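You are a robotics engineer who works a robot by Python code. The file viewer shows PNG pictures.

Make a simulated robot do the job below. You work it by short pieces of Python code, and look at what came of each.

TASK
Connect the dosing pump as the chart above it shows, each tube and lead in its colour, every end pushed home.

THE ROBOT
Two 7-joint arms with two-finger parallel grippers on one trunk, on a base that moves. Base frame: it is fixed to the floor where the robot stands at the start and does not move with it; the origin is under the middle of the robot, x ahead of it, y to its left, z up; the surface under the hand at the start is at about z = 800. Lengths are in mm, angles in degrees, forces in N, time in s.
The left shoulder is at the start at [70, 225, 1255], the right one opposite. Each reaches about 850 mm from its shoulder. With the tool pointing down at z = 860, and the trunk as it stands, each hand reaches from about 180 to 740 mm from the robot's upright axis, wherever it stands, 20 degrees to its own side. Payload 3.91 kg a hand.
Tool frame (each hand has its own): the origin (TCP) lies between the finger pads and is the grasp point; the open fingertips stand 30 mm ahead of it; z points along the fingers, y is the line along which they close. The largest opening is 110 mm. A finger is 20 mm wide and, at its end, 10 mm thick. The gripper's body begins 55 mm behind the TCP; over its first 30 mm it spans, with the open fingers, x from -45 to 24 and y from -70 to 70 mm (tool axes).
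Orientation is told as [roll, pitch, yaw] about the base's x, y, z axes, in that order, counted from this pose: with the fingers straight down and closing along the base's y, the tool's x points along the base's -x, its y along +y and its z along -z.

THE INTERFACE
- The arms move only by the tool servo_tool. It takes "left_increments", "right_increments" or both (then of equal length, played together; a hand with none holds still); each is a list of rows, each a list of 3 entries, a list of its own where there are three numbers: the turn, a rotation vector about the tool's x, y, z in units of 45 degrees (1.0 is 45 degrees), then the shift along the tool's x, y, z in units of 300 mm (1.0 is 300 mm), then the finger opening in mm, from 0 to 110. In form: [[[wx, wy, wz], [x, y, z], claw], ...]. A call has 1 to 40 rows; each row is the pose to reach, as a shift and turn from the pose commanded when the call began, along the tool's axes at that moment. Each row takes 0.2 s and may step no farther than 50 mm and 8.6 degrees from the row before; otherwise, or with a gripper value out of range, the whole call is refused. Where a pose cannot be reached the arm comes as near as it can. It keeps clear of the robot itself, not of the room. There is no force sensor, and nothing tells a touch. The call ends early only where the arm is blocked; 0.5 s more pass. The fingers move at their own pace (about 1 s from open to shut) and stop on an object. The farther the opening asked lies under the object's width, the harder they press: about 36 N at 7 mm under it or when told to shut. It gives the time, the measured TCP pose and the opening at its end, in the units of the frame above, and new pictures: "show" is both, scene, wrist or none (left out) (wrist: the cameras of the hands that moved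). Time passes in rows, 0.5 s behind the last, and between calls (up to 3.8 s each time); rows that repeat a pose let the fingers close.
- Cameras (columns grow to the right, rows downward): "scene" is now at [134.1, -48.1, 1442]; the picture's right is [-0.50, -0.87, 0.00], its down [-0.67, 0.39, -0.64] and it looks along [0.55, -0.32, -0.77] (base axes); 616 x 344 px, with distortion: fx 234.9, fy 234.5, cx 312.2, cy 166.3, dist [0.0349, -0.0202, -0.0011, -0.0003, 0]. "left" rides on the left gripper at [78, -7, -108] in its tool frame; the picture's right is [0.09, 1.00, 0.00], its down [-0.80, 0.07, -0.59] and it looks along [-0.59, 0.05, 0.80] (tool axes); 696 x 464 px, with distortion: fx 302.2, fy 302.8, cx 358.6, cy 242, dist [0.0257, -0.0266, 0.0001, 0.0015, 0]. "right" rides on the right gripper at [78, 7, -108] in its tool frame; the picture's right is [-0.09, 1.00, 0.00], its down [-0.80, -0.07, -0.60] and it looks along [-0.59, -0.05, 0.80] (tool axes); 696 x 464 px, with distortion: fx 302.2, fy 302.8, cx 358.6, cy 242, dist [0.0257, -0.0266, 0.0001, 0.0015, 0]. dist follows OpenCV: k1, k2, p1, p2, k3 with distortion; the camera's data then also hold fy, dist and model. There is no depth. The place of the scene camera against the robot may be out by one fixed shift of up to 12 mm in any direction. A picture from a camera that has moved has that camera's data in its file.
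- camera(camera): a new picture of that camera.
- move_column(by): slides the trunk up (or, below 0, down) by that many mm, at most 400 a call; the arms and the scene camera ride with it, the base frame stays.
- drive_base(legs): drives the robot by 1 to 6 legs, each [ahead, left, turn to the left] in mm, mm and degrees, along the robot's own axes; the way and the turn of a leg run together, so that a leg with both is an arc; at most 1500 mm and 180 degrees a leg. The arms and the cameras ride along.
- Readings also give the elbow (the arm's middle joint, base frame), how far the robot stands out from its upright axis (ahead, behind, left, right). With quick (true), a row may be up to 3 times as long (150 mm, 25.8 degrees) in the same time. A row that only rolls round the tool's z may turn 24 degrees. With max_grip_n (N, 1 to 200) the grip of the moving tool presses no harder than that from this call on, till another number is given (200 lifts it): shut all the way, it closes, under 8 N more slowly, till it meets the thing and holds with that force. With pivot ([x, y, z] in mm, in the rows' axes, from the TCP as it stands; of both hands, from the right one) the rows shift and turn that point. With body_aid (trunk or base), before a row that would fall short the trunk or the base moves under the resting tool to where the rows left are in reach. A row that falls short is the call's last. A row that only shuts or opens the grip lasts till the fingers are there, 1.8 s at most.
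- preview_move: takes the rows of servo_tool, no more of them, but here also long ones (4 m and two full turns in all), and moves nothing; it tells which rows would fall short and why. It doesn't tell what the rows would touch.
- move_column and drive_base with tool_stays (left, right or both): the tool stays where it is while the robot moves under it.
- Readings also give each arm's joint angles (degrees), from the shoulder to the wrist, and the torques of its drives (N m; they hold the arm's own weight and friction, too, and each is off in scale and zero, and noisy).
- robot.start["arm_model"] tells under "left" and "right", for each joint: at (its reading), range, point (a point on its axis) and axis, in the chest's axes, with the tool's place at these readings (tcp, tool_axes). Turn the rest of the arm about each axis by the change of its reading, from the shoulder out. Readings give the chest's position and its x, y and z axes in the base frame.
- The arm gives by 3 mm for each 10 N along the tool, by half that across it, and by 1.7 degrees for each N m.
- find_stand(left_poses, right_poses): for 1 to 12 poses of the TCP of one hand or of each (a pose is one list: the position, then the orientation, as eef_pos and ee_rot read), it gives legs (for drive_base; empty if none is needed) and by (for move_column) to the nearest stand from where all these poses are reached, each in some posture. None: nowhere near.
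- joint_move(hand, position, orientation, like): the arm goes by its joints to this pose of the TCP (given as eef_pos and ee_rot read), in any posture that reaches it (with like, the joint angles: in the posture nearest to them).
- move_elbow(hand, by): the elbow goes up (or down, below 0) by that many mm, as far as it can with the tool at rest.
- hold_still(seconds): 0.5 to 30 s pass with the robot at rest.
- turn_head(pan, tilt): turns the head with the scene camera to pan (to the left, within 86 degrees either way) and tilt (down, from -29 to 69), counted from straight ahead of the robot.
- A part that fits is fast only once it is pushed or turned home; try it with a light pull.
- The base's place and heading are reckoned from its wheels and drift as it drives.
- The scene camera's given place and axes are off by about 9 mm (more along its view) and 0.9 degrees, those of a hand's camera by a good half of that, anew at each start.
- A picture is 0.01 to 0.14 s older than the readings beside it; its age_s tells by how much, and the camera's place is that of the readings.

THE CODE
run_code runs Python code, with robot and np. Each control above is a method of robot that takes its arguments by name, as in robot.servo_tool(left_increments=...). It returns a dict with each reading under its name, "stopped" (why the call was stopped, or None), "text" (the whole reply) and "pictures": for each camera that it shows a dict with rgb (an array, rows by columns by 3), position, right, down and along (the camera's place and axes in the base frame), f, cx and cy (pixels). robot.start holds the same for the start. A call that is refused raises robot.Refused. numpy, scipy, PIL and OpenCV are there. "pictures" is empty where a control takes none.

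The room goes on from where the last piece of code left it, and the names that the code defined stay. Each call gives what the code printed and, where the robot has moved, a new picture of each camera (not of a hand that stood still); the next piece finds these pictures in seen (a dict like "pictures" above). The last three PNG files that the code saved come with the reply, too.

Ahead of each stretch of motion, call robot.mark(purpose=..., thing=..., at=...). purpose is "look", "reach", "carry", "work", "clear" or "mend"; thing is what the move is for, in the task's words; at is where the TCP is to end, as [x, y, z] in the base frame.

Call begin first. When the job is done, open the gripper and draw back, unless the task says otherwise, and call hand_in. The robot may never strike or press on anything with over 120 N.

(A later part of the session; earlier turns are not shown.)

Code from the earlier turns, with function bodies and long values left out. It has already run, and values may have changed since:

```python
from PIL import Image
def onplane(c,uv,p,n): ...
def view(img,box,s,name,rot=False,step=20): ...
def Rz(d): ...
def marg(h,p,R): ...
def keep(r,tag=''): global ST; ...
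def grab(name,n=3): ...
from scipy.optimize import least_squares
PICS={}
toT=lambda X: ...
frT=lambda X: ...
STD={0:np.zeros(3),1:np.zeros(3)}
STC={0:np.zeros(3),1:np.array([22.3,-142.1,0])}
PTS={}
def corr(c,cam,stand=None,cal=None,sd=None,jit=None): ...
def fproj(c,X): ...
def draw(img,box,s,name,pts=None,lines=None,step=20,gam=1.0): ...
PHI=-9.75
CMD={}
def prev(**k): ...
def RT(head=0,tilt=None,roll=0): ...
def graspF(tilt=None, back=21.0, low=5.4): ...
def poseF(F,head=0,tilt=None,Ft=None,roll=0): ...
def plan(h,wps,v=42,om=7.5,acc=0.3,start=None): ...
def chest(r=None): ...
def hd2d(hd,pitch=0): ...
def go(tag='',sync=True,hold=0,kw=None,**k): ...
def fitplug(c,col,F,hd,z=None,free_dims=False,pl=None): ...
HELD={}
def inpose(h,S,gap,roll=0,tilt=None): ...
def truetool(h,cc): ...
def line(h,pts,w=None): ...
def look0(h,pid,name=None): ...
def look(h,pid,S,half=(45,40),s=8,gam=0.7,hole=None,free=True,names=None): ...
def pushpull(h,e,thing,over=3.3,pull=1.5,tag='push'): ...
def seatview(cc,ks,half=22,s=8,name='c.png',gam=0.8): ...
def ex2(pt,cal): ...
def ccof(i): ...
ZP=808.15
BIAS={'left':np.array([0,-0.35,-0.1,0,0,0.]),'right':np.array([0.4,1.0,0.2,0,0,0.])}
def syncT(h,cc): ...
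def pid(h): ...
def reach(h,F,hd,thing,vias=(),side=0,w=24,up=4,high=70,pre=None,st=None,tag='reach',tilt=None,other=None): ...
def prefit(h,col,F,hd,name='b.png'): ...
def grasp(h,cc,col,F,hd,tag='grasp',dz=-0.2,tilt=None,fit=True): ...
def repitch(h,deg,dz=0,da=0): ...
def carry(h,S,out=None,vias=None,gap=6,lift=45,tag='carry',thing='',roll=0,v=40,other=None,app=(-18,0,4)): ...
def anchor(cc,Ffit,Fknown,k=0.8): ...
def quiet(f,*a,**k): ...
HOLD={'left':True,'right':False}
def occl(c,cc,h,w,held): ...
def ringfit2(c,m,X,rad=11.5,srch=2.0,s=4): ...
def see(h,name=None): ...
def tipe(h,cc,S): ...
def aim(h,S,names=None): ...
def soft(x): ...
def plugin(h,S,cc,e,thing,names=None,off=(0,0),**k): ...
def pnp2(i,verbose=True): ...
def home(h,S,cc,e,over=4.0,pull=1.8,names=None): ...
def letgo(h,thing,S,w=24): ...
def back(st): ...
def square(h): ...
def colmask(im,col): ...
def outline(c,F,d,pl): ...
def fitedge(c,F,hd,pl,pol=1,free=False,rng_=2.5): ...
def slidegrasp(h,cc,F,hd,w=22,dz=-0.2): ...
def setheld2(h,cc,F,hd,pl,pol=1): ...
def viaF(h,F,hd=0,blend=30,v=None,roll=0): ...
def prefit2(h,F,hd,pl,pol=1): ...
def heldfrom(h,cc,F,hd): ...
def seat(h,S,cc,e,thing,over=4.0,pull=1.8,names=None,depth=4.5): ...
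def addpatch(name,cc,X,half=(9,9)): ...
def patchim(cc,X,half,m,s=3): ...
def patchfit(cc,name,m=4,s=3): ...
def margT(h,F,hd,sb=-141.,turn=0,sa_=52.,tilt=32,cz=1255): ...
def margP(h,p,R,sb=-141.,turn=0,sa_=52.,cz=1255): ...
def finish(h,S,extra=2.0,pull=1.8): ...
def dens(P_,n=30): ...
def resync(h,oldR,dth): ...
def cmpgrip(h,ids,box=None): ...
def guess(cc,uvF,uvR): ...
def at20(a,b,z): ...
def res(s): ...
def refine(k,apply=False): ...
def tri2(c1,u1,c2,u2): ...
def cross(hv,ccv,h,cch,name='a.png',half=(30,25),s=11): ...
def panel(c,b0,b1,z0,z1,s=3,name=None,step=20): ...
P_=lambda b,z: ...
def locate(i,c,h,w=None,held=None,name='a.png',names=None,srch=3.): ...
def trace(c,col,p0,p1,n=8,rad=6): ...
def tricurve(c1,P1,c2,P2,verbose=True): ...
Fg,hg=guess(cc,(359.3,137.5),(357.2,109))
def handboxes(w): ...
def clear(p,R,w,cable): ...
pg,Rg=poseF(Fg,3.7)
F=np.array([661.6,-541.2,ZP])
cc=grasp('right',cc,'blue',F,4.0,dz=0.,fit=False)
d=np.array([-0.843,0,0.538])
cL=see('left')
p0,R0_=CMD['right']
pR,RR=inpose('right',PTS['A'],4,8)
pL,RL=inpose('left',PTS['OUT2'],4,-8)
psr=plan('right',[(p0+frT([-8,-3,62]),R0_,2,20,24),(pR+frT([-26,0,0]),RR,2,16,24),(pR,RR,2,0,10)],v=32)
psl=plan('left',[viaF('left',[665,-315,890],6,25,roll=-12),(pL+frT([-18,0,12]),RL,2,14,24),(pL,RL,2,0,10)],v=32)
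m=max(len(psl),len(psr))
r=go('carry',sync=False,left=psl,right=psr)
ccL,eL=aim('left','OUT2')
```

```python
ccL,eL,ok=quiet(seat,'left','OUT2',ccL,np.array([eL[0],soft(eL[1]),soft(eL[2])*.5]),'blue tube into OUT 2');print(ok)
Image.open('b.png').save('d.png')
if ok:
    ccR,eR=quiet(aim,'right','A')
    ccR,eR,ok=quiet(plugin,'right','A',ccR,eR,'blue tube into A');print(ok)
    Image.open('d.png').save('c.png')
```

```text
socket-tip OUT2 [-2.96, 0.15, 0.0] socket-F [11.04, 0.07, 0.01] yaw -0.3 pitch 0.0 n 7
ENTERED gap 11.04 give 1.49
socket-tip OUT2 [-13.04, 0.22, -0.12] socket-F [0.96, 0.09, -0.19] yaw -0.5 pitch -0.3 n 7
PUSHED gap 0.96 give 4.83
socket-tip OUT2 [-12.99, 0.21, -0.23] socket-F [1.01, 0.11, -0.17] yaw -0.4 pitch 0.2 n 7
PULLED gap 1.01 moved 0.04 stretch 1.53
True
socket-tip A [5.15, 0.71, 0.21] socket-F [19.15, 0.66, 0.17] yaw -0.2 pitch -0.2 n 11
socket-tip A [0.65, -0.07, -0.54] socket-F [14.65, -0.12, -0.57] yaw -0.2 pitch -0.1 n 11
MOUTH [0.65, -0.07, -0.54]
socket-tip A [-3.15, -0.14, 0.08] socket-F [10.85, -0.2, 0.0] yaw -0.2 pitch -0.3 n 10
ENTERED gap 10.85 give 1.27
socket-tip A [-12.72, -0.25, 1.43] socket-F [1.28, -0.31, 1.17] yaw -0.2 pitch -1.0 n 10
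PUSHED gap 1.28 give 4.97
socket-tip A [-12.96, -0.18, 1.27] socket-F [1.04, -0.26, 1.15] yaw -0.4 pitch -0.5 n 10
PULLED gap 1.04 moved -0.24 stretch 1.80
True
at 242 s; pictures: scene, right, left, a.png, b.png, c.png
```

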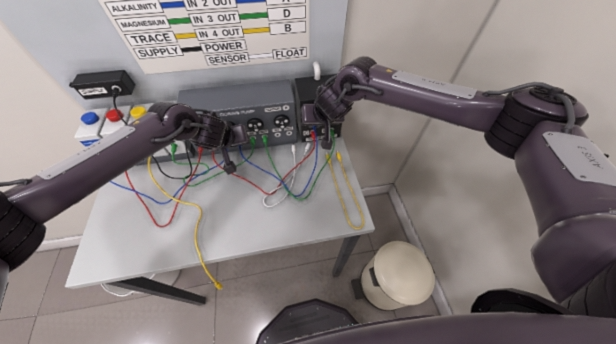

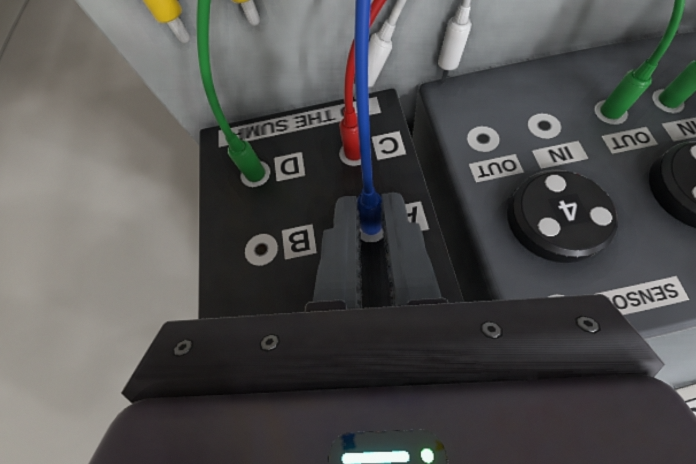

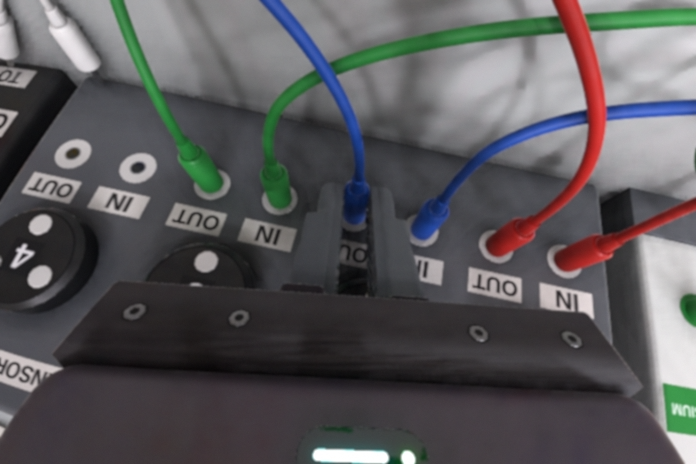

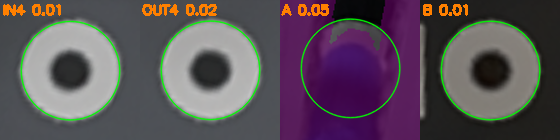

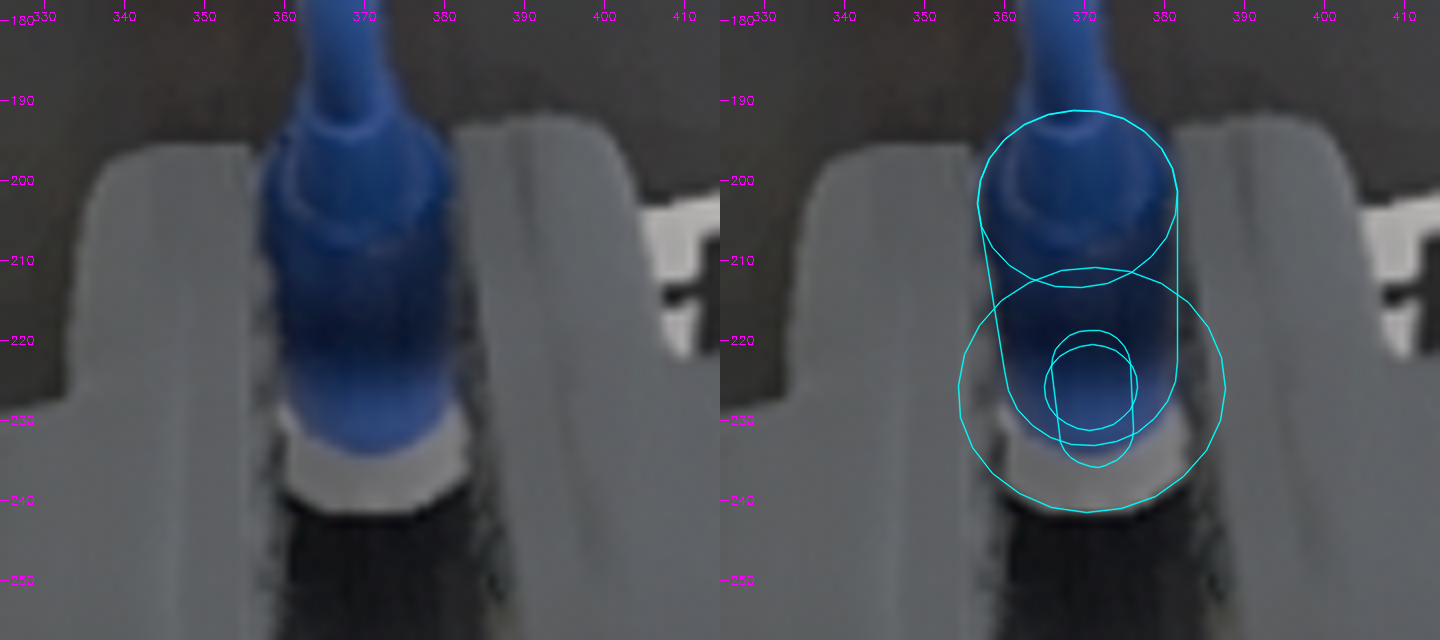

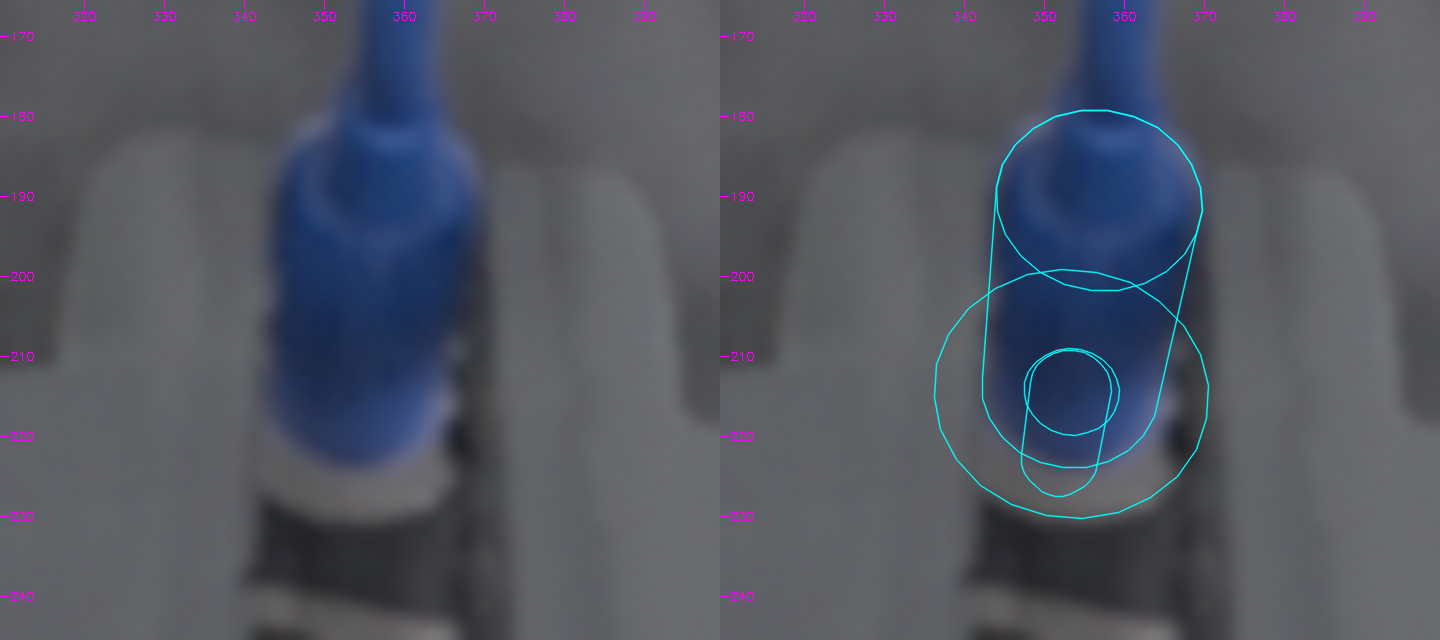

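```python
robot.mark(purpose="work",thing="blue tube into A",at=(CMD['right'][0]+frT([7,0,1.3])).tolist())
go('push',sync=False,hold=1,right=line('right',[[1.8,0,1.0],[5,0,1.4],[7.5,0,1.4]]))
ccR,eR=aim('right','A');give=toT(CMD['right'][0]-truetool('right',ccR)[0]);print('give',give)
Image.open('b.png').save('c.png')
ccR,eR=quiet(finish,'right','A',extra=0)
```

```text
push rows 4
stopped None t 243.3 chest z 1252.0
right tcpT [ 712.8 -548.3  923.3] act-cmd [-4.93, -5.0, -3.82] rot [-0.21, 1.28, -0.02] read-cam [0.5 1.6 0.6] w 11.3 q [74, 36, -84, 82, -54, -28, 128]
  | right joints allow a turn about the tool's z of: [180.0, -330.0]
pnp R70 shift [-1.37, 1.63, 1.57] rot [0.06, -0.05, -0.05] {'IN4': 0.06, 'OUT4': 0.05, 'A': 1.25, 'B': 0.01}
pnp R70 shift [-1.39, 1.87, 1.67] rot [0.04, -0.03, -0.11] {'IN4': 0.05, 'OUT4': 0.04, 'A': 1.27, 'B': 0.02, 'lO3': 0.17, 'lI4': 0.0, 'lO4': 0.15, 'lC': 0.01, 'lD': 0.16, 'lB': 0.18}
socket-tip A [-13.04, -0.19, 1.29] socket-F [0.96, -0.2, 0.98] yaw -0.1 pitch -1.3 n 10
give [ 5.3 -0.   2.1]
socket-tip A [-13.03, -0.19, 1.29] socket-F [0.97, -0.2, 0.98] yaw -0.1 pitch -1.3 n 10
PUSHED gap 0.97 (was 0.97) give 5.29
socket-tip A [-13.06, 0.01, 0.82] socket-F [0.94, -0.08, 0.68] yaw -0.4 pitch -0.6 n 10
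PULLED gap 0.94 moved -0.03 stretch 1.53
at 244 s; pictures: scene, c.png, a.png, b.png
```

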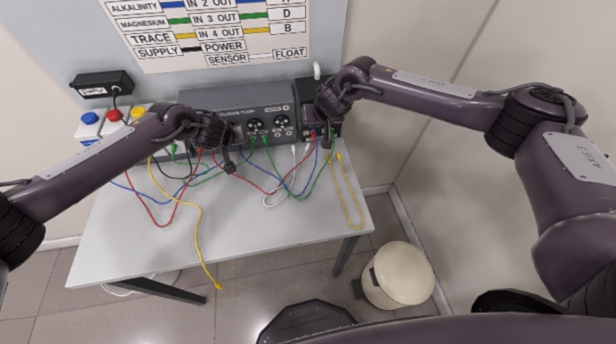

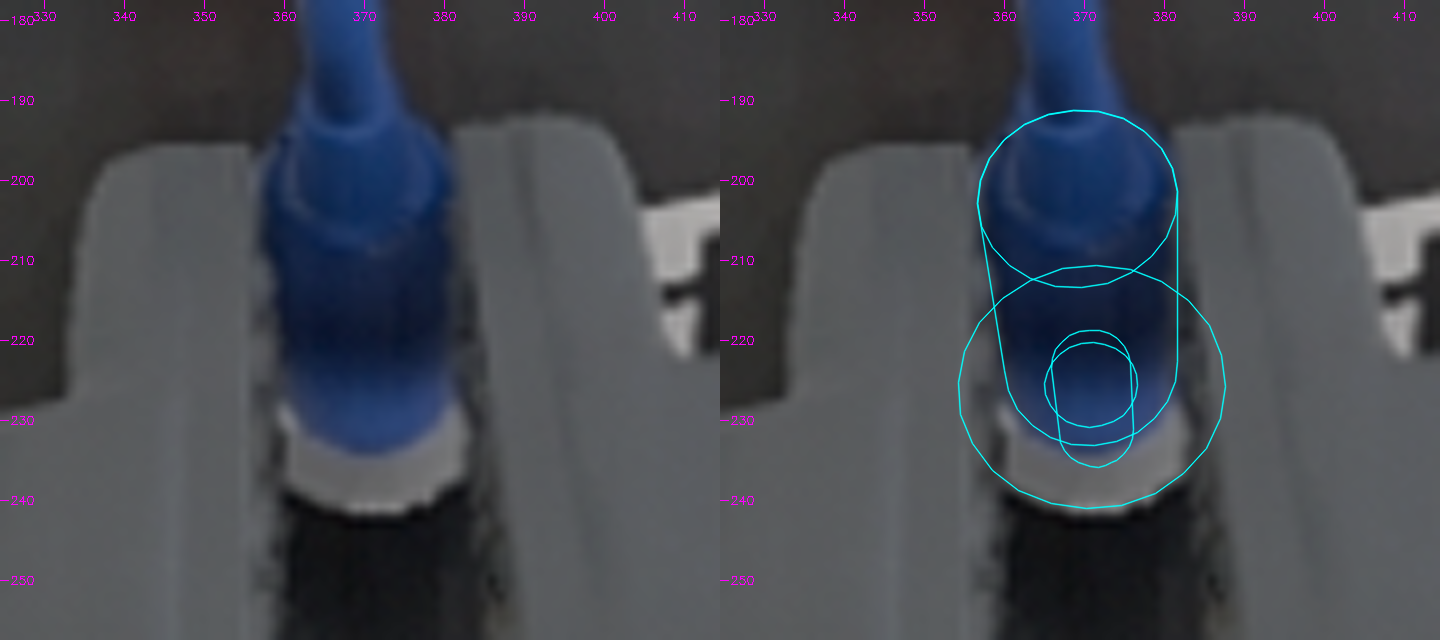

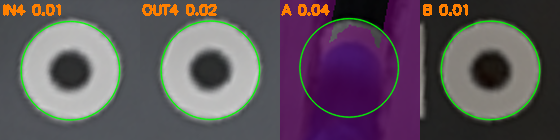

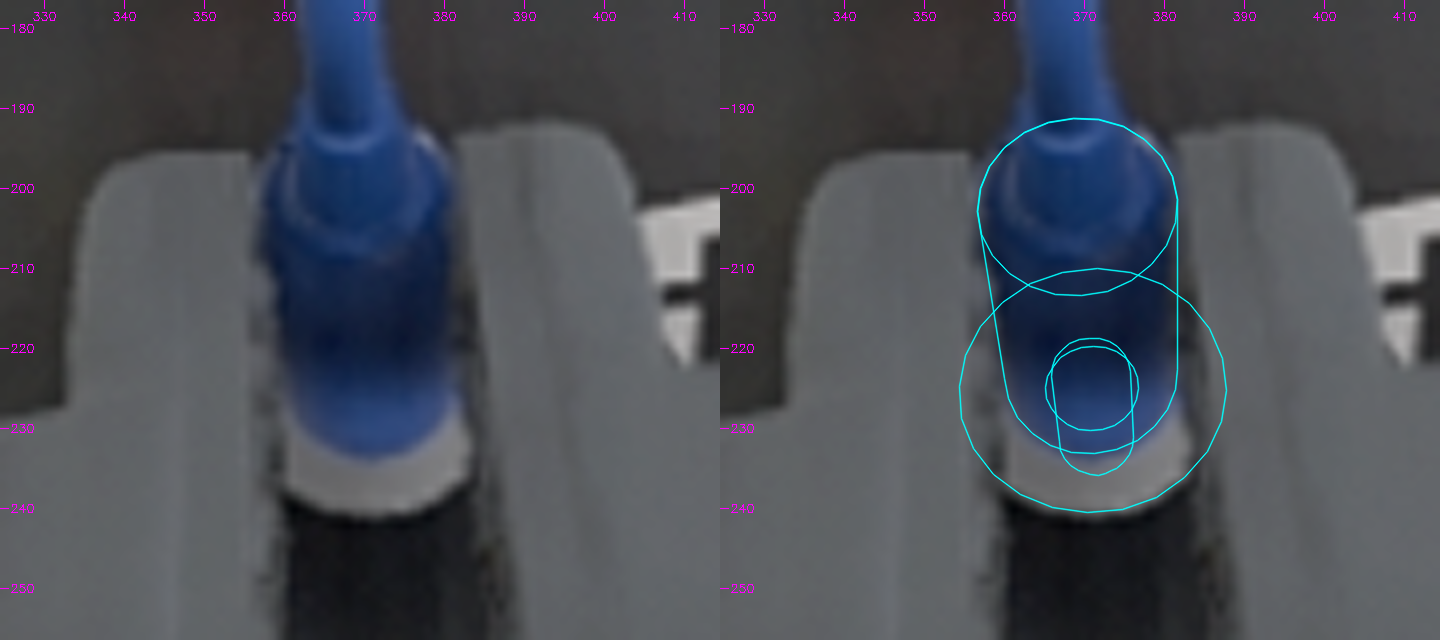

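```python
cch,Ach=chest();print(toT(cch),np.degrees(np.arctan2(Ach[1,0],Ach[0,0]))-PHI)
def margN(h,p,R,turn=0,dz=0):
    c,A=chest();A=Rz(turn)@A;b,q=marg(h,(p-c-[0,0,dz])@A,A.T@R);return round(b),(None if q is None else np.round(q).astype(int).tolist())
Y3=np.array([668.8,-577,ZP]);Y4=np.array([669.7,-613,ZP])
for turn in(0,-6,-12):
    print(turn,[ (dz,margN('left',*poseF(Y3,2),turn,dz)[0]) for dz in(0,-60,-120)],margN('left',*poseF(Y3,2),turn),'tilt40',margN('left',*poseF(Y3,2,40),turn)[0])
cs=corr(grab('scene'),'scene',3,jit=PICS['S1']['jit']);view(cs['rgb'],(240,120,380,250),8,'a.png',step=10)
Image.fromarray(ccR['rgb']).save('b.png')
print([fitplug(c_,'yellow',Y,2)[:3] for c_ in(ccof('R61'),) for Y in(Y3,Y4)])
```

```text
[  65.8 -427.8 1251.5] 2.5631529302678207
0 [(0, 6), (-60, 8), (-120, 7)] (6, [48, -17, -67, 45, -20, -65, 86]) tilt40 9
-6 [(0, 15), (-60, 15), (-120, 13)] (15, [46, -8, -64, 54, -22, -69, 89]) tilt40 18
-12 [(0, 23), (-60, 22), (-120, 19)] (23, [49, 0, -65, 60, -37, -69, 108]) tilt40 26
[(array([ 668.9, -577.1,  808.1]), 1.9, 0.222), (array([ 670.2, -612.9,  808.1]), 1.8, 0.062)]
at 244 s; pictures: a.png, b.png
```

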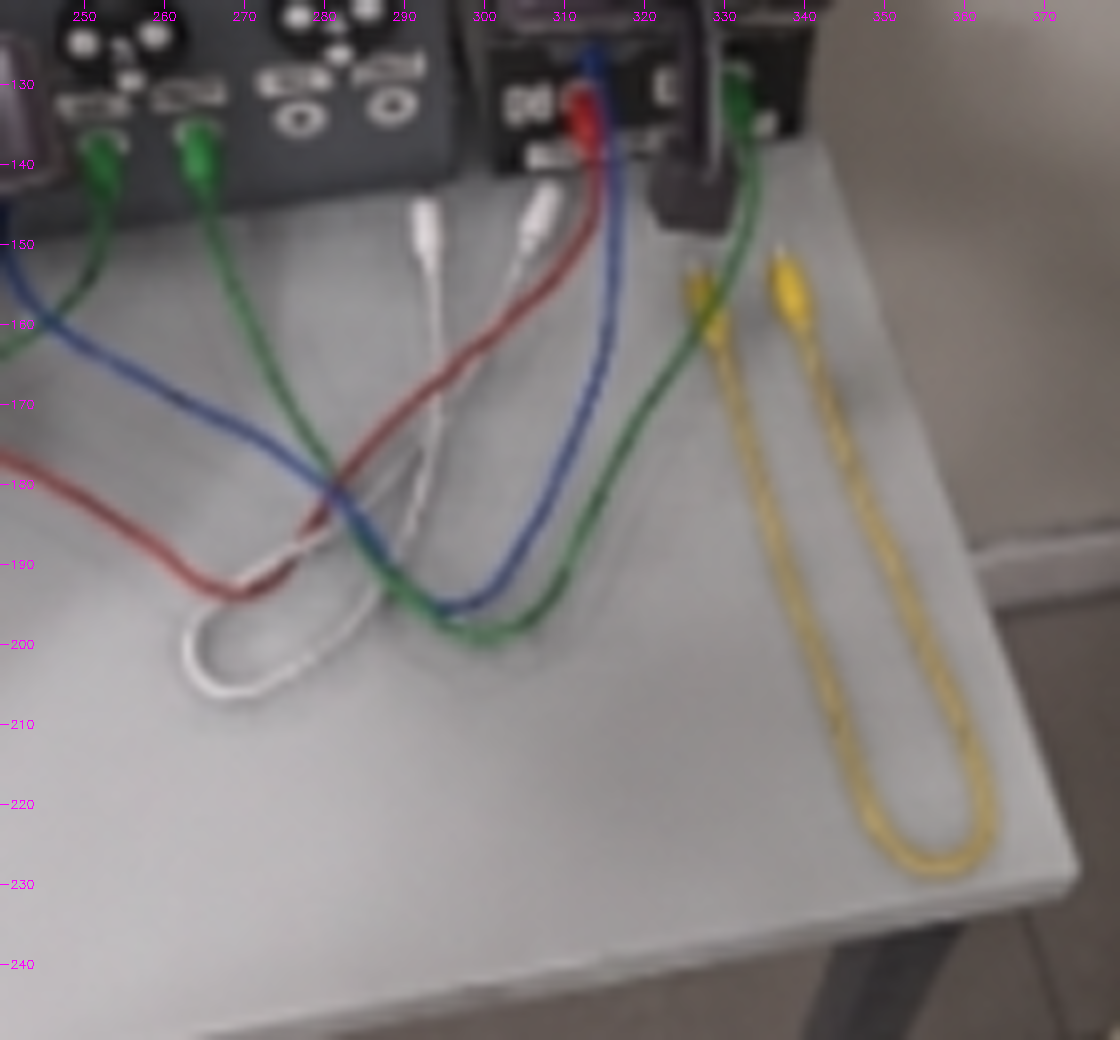

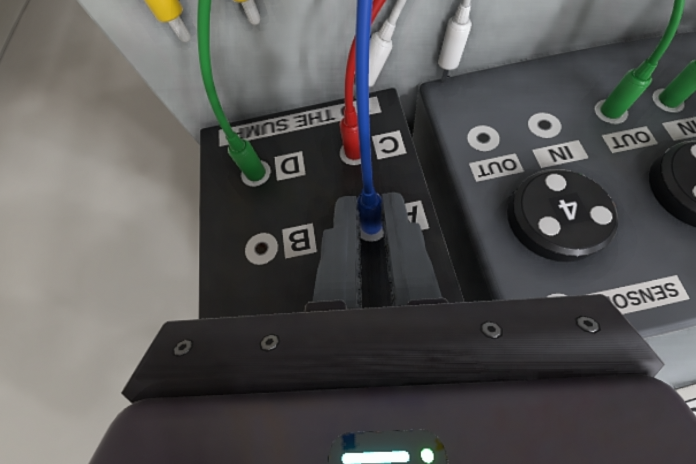

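```python
Image.fromarray(draw(cs['rgb'],(350,150,500,330),6,None,step=10)).save('a.png')
for uv in[(388,193),(405,235),(432,298)]: print(toT(onplane(cs,uv,[0,0,0],[0,0,1])))
grn=np.array([(706,-605,846),(674,-599,845),(650,-587,842),(629,-572,839),(604,-551,832),(575,-530,824),(540,-508,814)],float)
blu=np.array([(709,-540,901),(680,-539,893),(640,-533,868),(600,-520,845),(560,-497,822)],float)
pg,Rg=poseF(Y3,2)
for off in[(-72,-4,60),(-72,-4,40),(-72,-4,25),(-72,-3,12),(-72,-3,1),(-50,-2,1),(-25,-1,1),(0,0,0)]: print(off,'green',clear(pg+frT(off),Rg,20,grn),'blue',clear(pg+frT(off),Rg,20,blu))
pL,RL=CMD['left'];stL=(pL+frT([1.5,0,0]),RL,22)
wl=[(stL[0]+frT([-22,3,30]),stL[1],22,15,20),(frT([600,-420,945]),RT(2,32,-6),21,40),(pg+frT([-72,-4,85]),Rg,20,30),(pg+frT([-72,-3,1.5]),Rg,20,0,22)]
psl=plan('left',wl,start=stL)
pv=prev(left=psl+plan('left',[(pg,Rg,20)],start=psl[-1]));print(len(psl),pv['text'])
```

```text
[  877.4 -1100.3    -0. ]
[  580.5 -1095.9     0. ]
[  236.1 -1098.3     0. ]
(-72, -4, 60) green [40, 51, 58, 70, 48, 114] blue [45, 70, 56, 81, 56, 111]
(-72, -4, 40) green [24, 39, 41, 56, 33, 94] blue [40, 68, 44, 74, 51, 94]
(-72, -4, 25) green [15, 36, 29, 48, 25, 80] blue [40, 69, 38, 72, 50, 82]
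(-72, -3, 12) green [13, 36, 19, 43, 22, 68] blue [42, 70, 36, 71, 51, 71]
(-72, -3, 1) green [17, 40, 14, 42, 25, 57] blue [45, 72, 37, 72, 53, 61]
(-50, -2, 1) green [5, 27, -1, 28, 12, 51] blue [39, 67, 30, 66, 47, 50]
(-25, -1, 1) green [4, 14, -10, 13, -1, 44] blue [39, 64, 23, 60, 40, 37]
(0, 0, 0) green [17, 9, -1, 0, -11, 36] blue [44, 65, 17, 54, 34, 23]
15 left hand would fall short: row 18, 19, 20 (row 18: the arm would meet the robot's body; short by 12.0 mm and 0.0 degrees; no clear posture reaches the last pose from here; it does with the base 100.0 mm ahead and 0.0 to the left; it does with the tool turned by [-2.0, -15.0, 0.0] degrees about the base axes; with body_aid the robot looks for a place from which the rows are in reach)
at 244 s; pictures: scene, a.png
```

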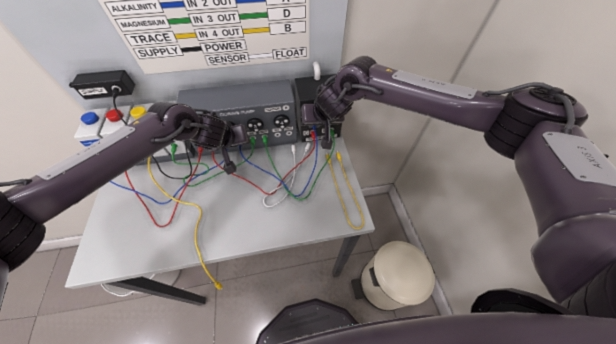

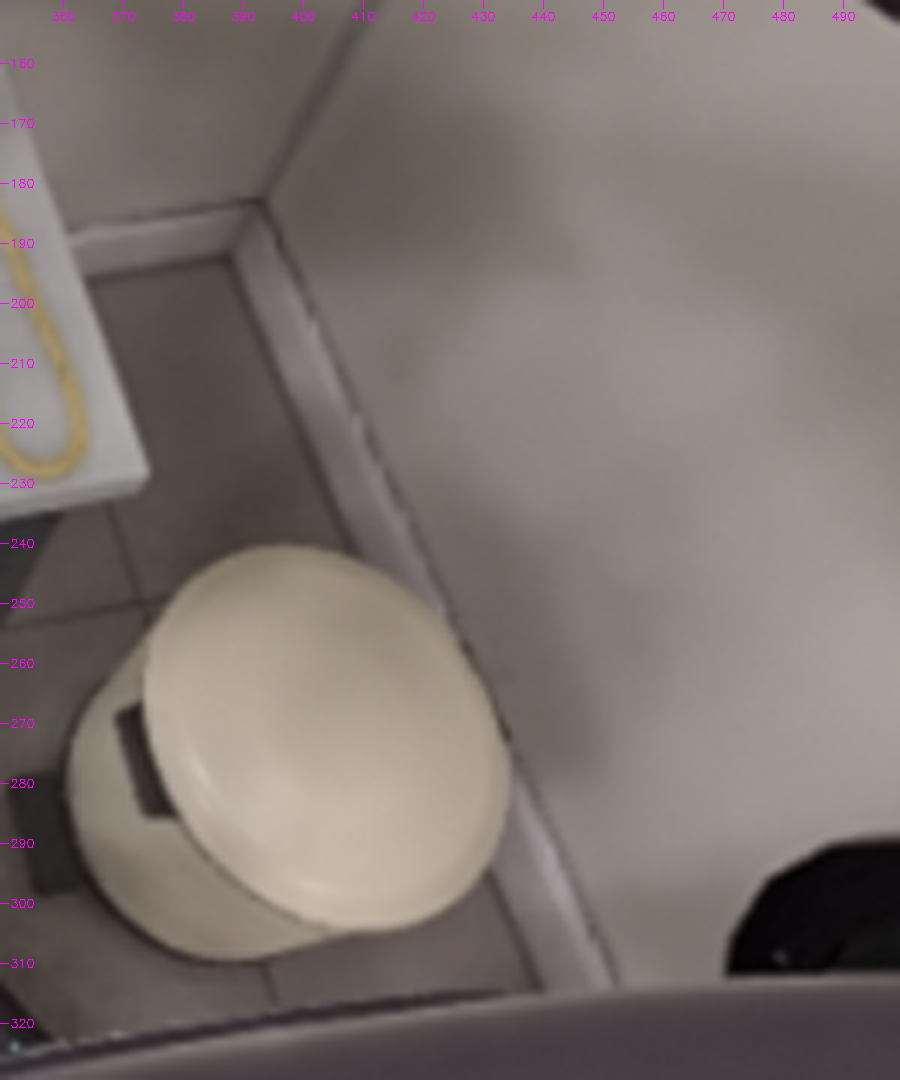

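```python
for turn in(0,-6,-8,-10,-12):
    print(turn,'L Y3',margN('left',*poseF(Y3,2),turn)[0],'R W2',margN('right',*poseF([728,-462,ZP],0),turn)[0],'R W1',margN('right',*poseF([730,-510,ZP],-12,37),turn)[0],
      'R SENSOR',[margN('right',*inpose('right',PTS['SENSOR'],-14,r_),turn)[0] for r_ in(0,15,30)],'L SENSOR',[margN('left',*inpose('left',PTS['SENSOR'],-14,r_),turn)[0] for r_ in(0,-20)],'R FLOAT',margN('right',*inpose('right',PTS['FLOAT'],-14,10),turn)[0])
dY=frT([-0.22,-0.05,-0.97]);dY/=np.linalg.norm(dY);FY=frT([354.5,-203.7,691])
def poseD(F,d,side,Ft=None,dt=None):
    # tool pose holding a plug of axis d, the hand standing off towards 'side'
    Ft=graspF(32) if Ft is None else Ft;dt=np.array([-np.cos(np.radians(32)),0,np.sin(np.radians(32))]) if dt is None else dt
    u=np.array(side,float)-d*(np.array(side,float)@d);u/=np.linalg.norm(u);ut=np.array([-dt[2],0,dt[0]])
    R=np.stack([d,u,np.cross(d,u)],1)@np.stack([dt,ut,np.cross(dt,ut)],1).T;return F-R@Ft,R
for az in(180,160,135,110,90):
    p,R=poseD(FY,dY,hd2d(az));print(az,toT(p),'z',np.round(toT(R[:,2]),2),'cam',toT(p+R@[78,-7,-108]),[margN('left',p,R,t) for t in(0,-8)])
```

```text
0 L Y3 6 R W2 41 R W1 45 R SENSOR [25, 22, 31] L SENSOR [17, 25] R FLOAT 24
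-6 L Y3 15 R W2 32 R W1 37 R SENSOR [21, 22, 31] L SENSOR [21, 23] R FLOAT 24
-8 L Y3 17 R W2 29 R W1 34 R SENSOR [19, 23, 32] L SENSOR [23, 22] R FLOAT 24
-10 L Y3 20 R W2 26 R W1 31 R SENSOR [18, 23, 32] L SENSOR [24, 23] R FLOAT 24
-12 L Y3 23 R W2 23 R W1 28 R SENSOR [17, 24, 32] L SENSOR [26, 23] R FLOAT 25
180 [ 336.1 -202.   724.3] z [ 0.7 -0.  -0.7] cam [ 314.3 -188.2  855.2] [(33, [-19, 55, -63, 111, 44, -27, -136]), (33, [-31, 54, -54, 111, 49, -24, -136])]
160 [ 337.6 -193.2  723.5] z [ 0.7 -0.3 -0.7] cam [ 321.3 -162.5  852.3] [(34, [-32, 60, -41, 109, 17, -7, -136]), (36, [11, 70, -103, 108, 48, -13, -119])]
135 [ 343.4 -184.1  721.7] z [ 0.5 -0.6 -0.6] cam [ 341.1 -136.9  846.5] [(31, [-23, 65, -39, 101, -6, 15, -141]), (27, [-39, 67, -31, 102, 5, 17, -137])]
110 [ 352.3 -178.4  719.4] z [ 0.2 -0.8 -0.5] cam [ 369.1 -122.6  839.4] [(19, [8, 65, -61, 87, -25, 35, -153]), (21, [-13, 70, -47, 89, -17, 37, -151])]
90 [ 360.5 -177.   717.4] z [-0.1 -0.9 -0.5] cam [ 394.  -120.6  833.6] [(18, [47, 58, -110, 75, -20, 53, -154]), (17, [34, 67, -98, 78, -18, 52, -155])]
at 244 s; pictures: none, as the robot has not moved
```

```python
preL,stL=letgo('left','blue tube','OUT2',w=21);preR,stR=letgo('right','blue tube','A',w=22)
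psl=preL+plan('left',[(stL[0]+frT([-20,3,30]),stL[1],21,15,20),(frT([590,-400,955]),RT(10,32,-6),20)],start=stL)
psr=preR+plan('right',[(stR[0]+frT([-20,-4,30]),stR[1],22,15,20),(frT([650,-650,965]),RT(22,32,12),22)],start=stR)
robot.mark(purpose="clear",thing="blue tube in OUT 2 and A",at=psl[-1][0].tolist())
r=go('clear',sync=False,left=psl,right=psr);print(r['stands out'])
cL=see('left');cR=see('right')
seatview(cL,['A','C','D','OUT2','OUT3','IN3'],half=20,s=7,name='a.png');seatview(cR,['A','C','D','OUT2'],half=20,s=7,name='b.png')
```

```text
clear rows 10
stopped None t 246.9 chest z 1252.4
left tcpT [ 590.6 -402.9  955.2] act-cmd [0.59, -2.86, 0.22] rot [-0.55, -0.17, -0.14] read-cam [-0.8 -1.  -1.2] w 20.5 q [71, 18, -79, 95, -83, -49, 168]
right tcpT [ 649.9 -656.   964.1] act-cmd [-0.15, -6.02, -0.92] rot [-0.09, 0.12, -0.35] read-cam [-0.1  1.7  0.5] w 22.2 q [73, 64, -80, 98, -52, -4, 103]
  | left joints allow a turn about the tool's z of: [360.0, 0.0]
  | right joints allow a turn about the tool's z of: [70.0, -290.0]
[609.0, 265.0, 363.0, 557.0]
pnp L95 shift [-1.97, 0.25, 0.09] rot [-0.06, 0.03, 0.02] {'IN4': 0.35, 'OUT4': 0.03, 'B': 0.04, 'FLOAT': 0.01}
pnp L95 shift [-1.86, 0.57, -0.14] rot [-0.1, 0.0, -0.03] {'IN4': 0.39, 'OUT4': 0.03, 'B': 0.06, 'FLOAT': 0.04, 'lI1': 0.29, 'lI2': 0.13, 'lO3': 0.1, 'lO4': 0.12, 'lO1': 0.09, 'lA': 0.01, 'lC': 0.11, 'lB': 0.18, 'lF': 0.34}
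L95 true-cmd [-0.43, 0.77, 0.04]
pnp R73 shift [-0.73, 2.69, 1.21] rot [0.02, 0.04, -0.11] {'IN4': 0.08, 'OUT4': 0.09, 'SENSOR': 0.27, 'B': 0.12, 'FLOAT': 0.0}
pnp R73 shift [-0.84, 3.01, 1.64] rot [-0.02, 0.13, -0.18] {'IN4': 0.05, 'OUT4': 0.04, 'SENSOR': 0.3, 'B': 0.06, 'FLOAT': 0.06, 'lI2': 0.08, 'lO2': 0.15, 'lI3': 0.11, 'lO3': 0.09, 'lI4': 0.08, 'lO4': 0.11, 'lA': 0.13, 'lC': 0.06, 'lD': 0.18, 'lS': 0.4}
R73 true-cmd [0.23, -0.09, 0.45]
at 247 s; pictures: scene, right, left, a.png, b.png
```

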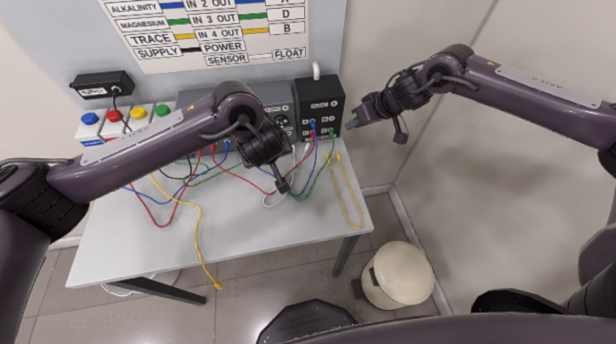

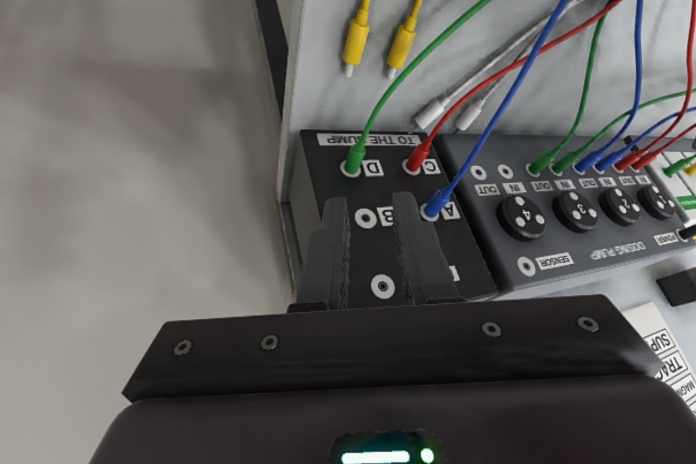

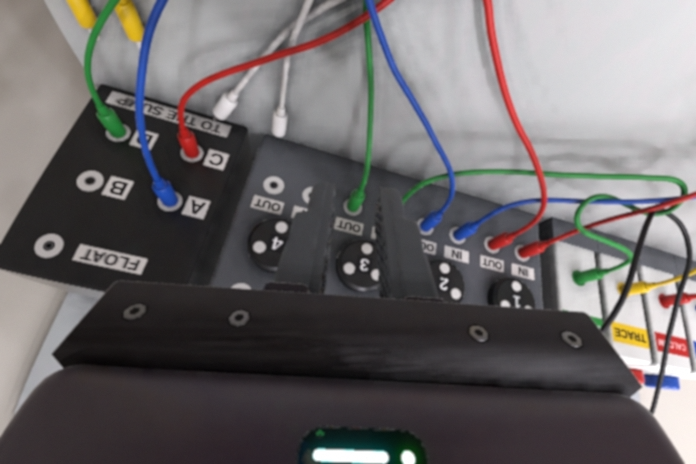

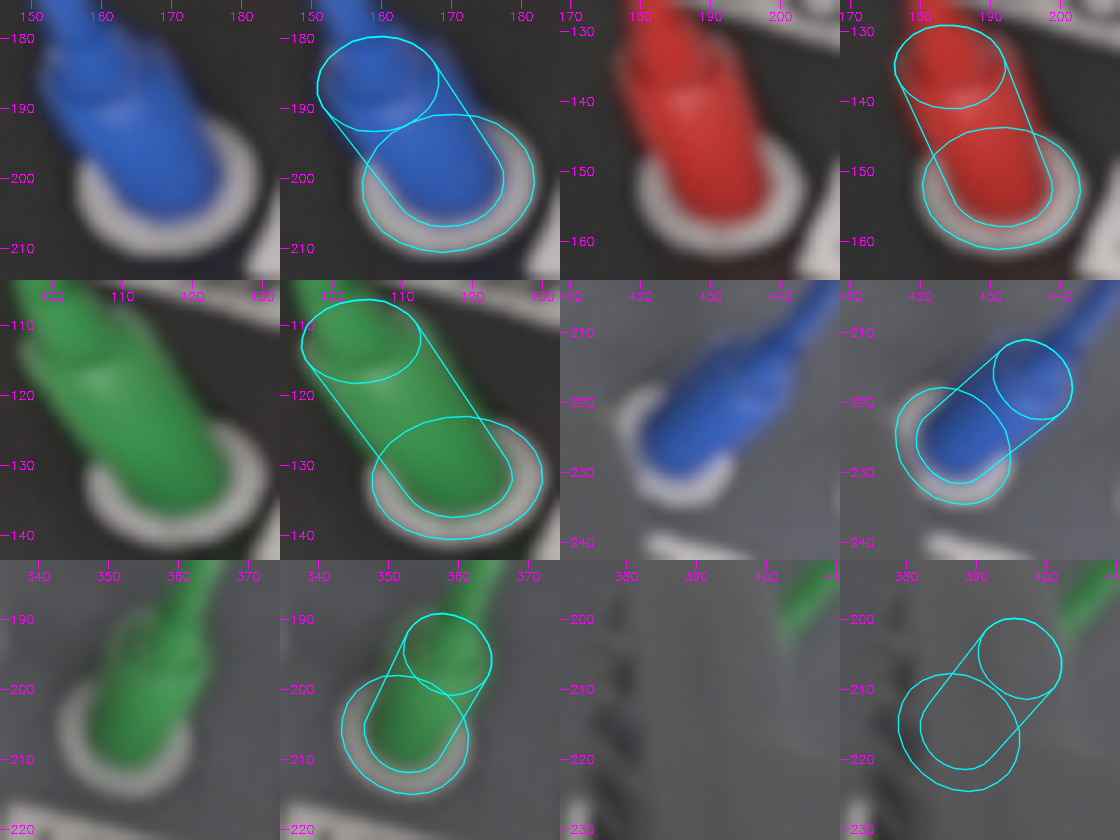

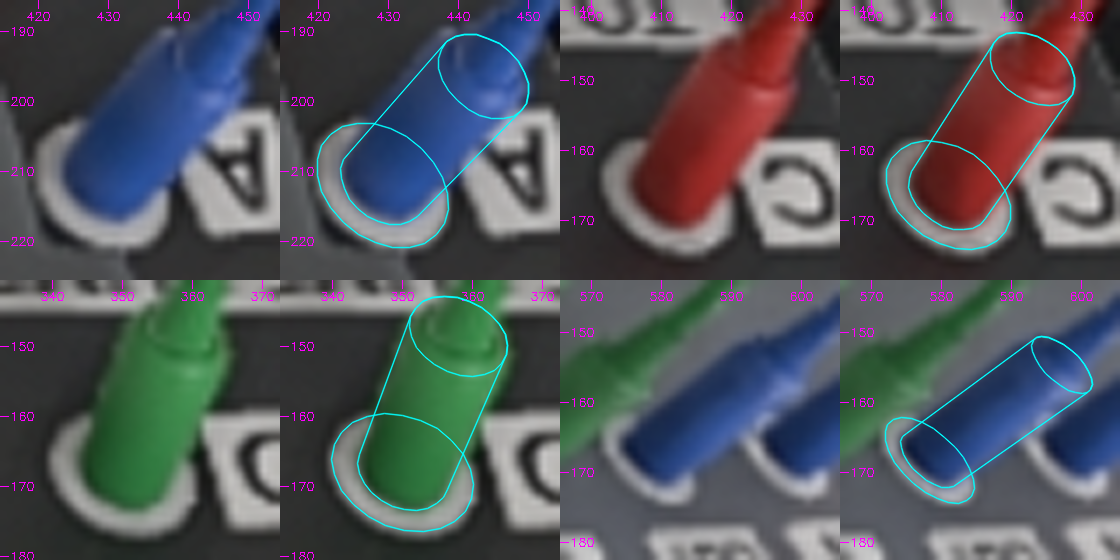

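```python
old={h:(CMD[h][0].copy(),CMD[h][1].copy()) for h in CMD};pos0=np.array(ST['robot x, y, heading'])
robot.mark(purpose="reach",thing="yellow tube on the right",at=poseF(Y3,2)[0].tolist())
r=keep(robot.drive_base(legs=[[0,0,-9]]),'drive4');pos1=np.array(r['robot x, y, heading']);print(r['stopped'],pos0,pos1,r['stands out'])
STD[4]=STD[3].copy();STC[4]=STC[3].copy();STAND=4;ids=[]
for h in('left','right'):
    i=pid(h);cc=locate(i,grab(h),h,name=None,srch=5.);ids.append(i)
def res(s):
    out=[]
    for i in ids:
        d=PICS[i];c_=corr(d['c'],d['cam'],STAND,sd=s,jit=BIAS[d['cam']])
        for k,uv in d['obs'].items(): out+=list(fproj(c_,PTS[k])[0]-uv)
    return np.r_[out,(s-STD[3])*np.array([.1,.1,.3])]
o=least_squares(res,STD[3],loss='soft_l1');print(o.x,np.round(np.abs(o.fun).mean(),2));STD[4]=o.x
for i in ids: PICS.pop(i)
dth=pos1[2]-pos0[2]+o.x[2]-STD[3][2]
cL=resync('left',old['left'][1],dth);cR=resync('right',old['right'][1],dth)
```

```text
None [ -12.1 -434.1   -7.1] [ -14.5 -431.3  -16.2] [609.0, 265.0, 362.0, 557.0]
pnp L96 shift [-1.13, 1.14, -0.85] rot [0.06, 0.05, 0.03] {'OUT4': 0.19, 'B': 0.03, 'FLOAT': 0.21}
pnp L96 shift [-0.99, 2.04, -1.04] rot [-0.02, 0.04, -0.11] {'OUT4': 0.22, 'B': 0.02, 'FLOAT': 0.22, 'lI1': 0.34, 'lI2': 0.11, 'lO2': 0.14, 'lI3': 0.03, 'lO3': 0.07, 'lO1': 0.08, 'lD': 0.09, 'lB': 0.15}
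pnp R74 shift [-1.11, 3.24, 0.61] rot [0.04, 0.03, -0.04] {'IN4': 0.14, 'SENSOR': 0.24, 'B': 0.11, 'FLOAT': 0.05}
pnp R74 shift [-1.17, 3.55, 1.16] rot [0.02, 0.13, -0.1] {'IN4': 0.08, 'SENSOR': 0.28, 'B': 0.07, 'FLOAT': 0.06, 'lI2': 0.04, 'lO2': 0.1, 'lI3': 0.04, 'lO3': 0.05, 'lI4': 0.07, 'lO4': 0.07, 'lD': 0.17, 'lB': 0.07, 'lF': 0.13, 'lS': 0.36}
[ 0.2  5.3 -0.1] 0.52
pnp L97 shift [0.14, 0.27, -0.8] rot [0.03, 0.03, 0.02] {'OUT4': 0.07, 'B': 0.02, 'FLOAT': 0.09}
pnp L97 shift [0.55, 0.55, -1.12] rot [-0.04, 0.02, -0.04] {'OUT4': 0.2, 'B': 0.03, 'FLOAT': 0.18, 'lI1': 0.26, 'lI2': 0.11, 'lO2': 0.11, 'lI3': 0.03, 'lO3': 0.07, 'lO1': 0.11, 'lD': 0.1, 'lB': 0.15}
left true [ 586.7 -482.1  954.5] rot diff [-0.47, 0.11, -0.0]
pnp R75 shift [0.41, 1.65, 0.79] rot [0.04, 0.04, -0.03] {'IN4': 0.12, 'SENSOR': 0.14, 'B': 0.12, 'FLOAT': 0.09}
pnp R75 shift [0.74, 1.77, 1.23] rot [0.02, 0.13, -0.02] {'IN4': 0.06, 'SENSOR': 0.21, 'B': 0.09, 'FLOAT': 0.1, 'lI2': 0.04, 'lO2': 0.11, 'lI3': 0.06, 'lO3': 0.05, 'lI4': 0.07, 'lO4': 0.06, 'lD': 0.18, 'lB': 0.09, 'lF': 0.15, 'lS': 0.39}
right true [ 607.4 -739.5  965.7] rot diff [-0.05, 0.3, -0.26]
at 249 s; pictures: scene, right, left
```

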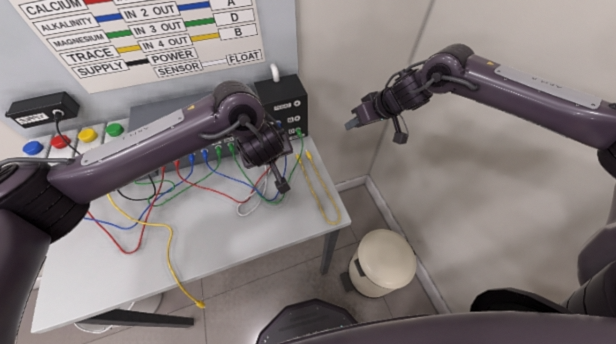

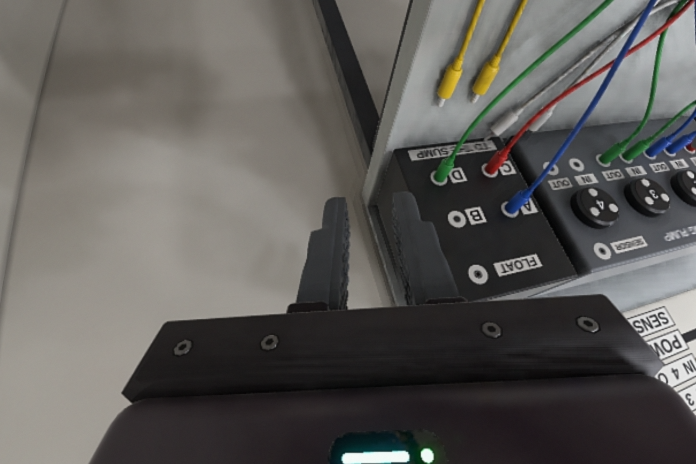

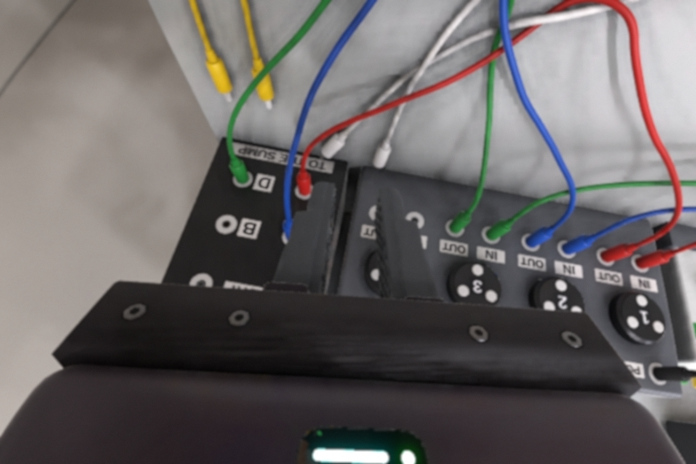

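```python
print('green');grn=tricurve(cL,[(235,160),(230,135),(238,105),(262,75),(295,40),(325,5)],cR,[(447,162),(458,143),(480,112),(520,78),(565,42),(608,3)])
print('blue');blu=tricurve(cL,[(288,215),(290,165),(300,125),(318,80),(345,38),(370,5)],cR,[(528,192),(550,168),(575,128),(605,80),(630,42),(652,3)])
print('red');red=tricurve(cL,[(304,168),(310,148),(335,130),(390,105),(450,80),(510,42)],cR,[(503,155),(520,135),(545,110),(590,80),(640,45),(690,5)])
print([fitplug(c_,'yellow',Y,2)[:3] for c_ in(cL,cR) for Y in(Y3,Y4)])
pg,Rg=poseF(Y3,2)
for off in[(-66,-4,60),(-66,-4,40),(-66,-4,25),(-66,-3,12),(-66,-3,1),(-25,-1,1),(0,0,0)]: print(off,'green',clear(pg+frT(off),Rg,20,grn),'blue',clear(pg+frT(off),Rg,20,blu))
```

```text
green
(235, 160) -> [ 714. -604.  848.] miss 0.0 [449. 159.]
(230, 135) -> [ 682. -600.  845.] miss 0.2 [465. 133.]
(238, 105) -> [ 651. -586.  840.] miss 0.2 [495. 100.]
(262, 75) -> [ 622. -563.  836.] miss 0.1 [538.  64.]
(295, 40) -> [ 597. -539.  830.] miss 0.3 [582.  26.]
(325, 5) -> [ 580. -523.  821.] miss 5.1 [608.   3.]
blue
(288, 215) -> [ 700. -539.  899.] miss 0.1 [535. 184.]
(290, 165) -> [ 649. -535.  884.] miss 0.3 [572. 132.]
(300, 125) -> [ 622. -529.  871.] miss 0.4 [597.  93.]
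(318, 80) -> [ 597. -519.  858.] miss 0.1 [624.  51.]
(345, 38) -> [ 580. -507.  844.] miss 0.3 [645.  16.]
(370, 5) -> [ 569. -496.  832.] miss 7.6 [652.   3.]
red
(304, 168) -> [ 703. -538.  849.] miss 0.1 [512. 145.]
(310, 148) -> [ 677. -531.  846.] miss 0.2 [532. 122.]
(335, 130) -> [ 656. -512.  840.] miss 0.3 [562.  99.]
(390, 105) -> [ 630. -474.  832.] miss 0.0 [612.  65.]
(450, 80) -> [ 611. -438.  819.] miss 0.5 [650.  37.]
(510, 42) -> [ 585. -412.  812.] miss 0.5 [688.   6.]
[(array([ 668.4, -576.8,  808.1]), 1.9, 0.2), (array([ 669.5, -613. ,  808.1]), 1.5, 0.054), (array([ 668.8, -576.7,  808.1]), 1.4, 0.061), (array([ 669.6, -612.7,  808.1]), 1.4, 0.065)]
(-66, -4, 60) green [39, 50, 57, 69, 47, 119] blue [37, 65, 44, 72, 48, 96]
(-66, -4, 40) green [23, 38, 41, 55, 32, 101] blue [39, 67, 35, 69, 48, 79]
(-66, -4, 25) green [14, 35, 29, 47, 24, 89] blue [41, 69, 34, 70, 51, 66]
(-66, -3, 12) green [14, 35, 19, 42, 22, 78] blue [43, 71, 36, 71, 52, 55]
(-66, -3, 1) green [19, 39, 15, 42, 26, 68] blue [48, 75, 39, 73, 54, 46]
(-25, -1, 1) green [3, 15, -8, 15, 1, 47] blue [48, 70, 25, 60, 41, 24]
(0, 0, 0) green [14, 7, -2, 0, -10, 36] blue [54, 72, 18, 55, 36, 10]
at 249 s; pictures: none, as the robot has not moved
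```

```python
Y3=np.array([668.6,-576.8,ZP]);Y4=np.array([669.5,-612.9,ZP]);pg,Rg=poseF(Y3,1.6)
robot.mark(purpose="reach",thing="yellow tube on the right, inner plug",at=pg.tolist())
psl=plan('left',[(pg+frT([-62,-2,85]),Rg,20,30),(pg+frT([-62,-1.5,1.5]),Rg,20,0,22)])
print(prev(left=psl+plan('left',[(pg,Rg,20)],start=psl[-1]))['text'])
r=go('reach',sync=False,left=psl)
cc,F,hd=prefit('left','yellow',Y3,1.6)
```

```text
every row is in reach
reach rows 8
stopped None t 250.5 chest z 1253.7
left tcpT [ 580.2 -582.8  835.9] act-cmd [2.05, -3.72, 0.9] rot [-0.58, 0.02, 0.24] read-cam [-0.  -0.3 -2.8] w 20.5 q [62, -4, -88, 63, -62, -56, 151]
  | left joints allow a turn about the tool's z of: [170.0, -140.0]
pnp L98 shift [0.01, -0.32, -1.4] rot [-0.06, 0.06, 0.0] {'lI2': 0.03}
L98 true-cmd [1.16, 0.69, -0.62]
plug (array([ 667.7, -576.8,  808.1]), 1.6, 0.088)
at 251 s; pictures: scene, left, b.png
```

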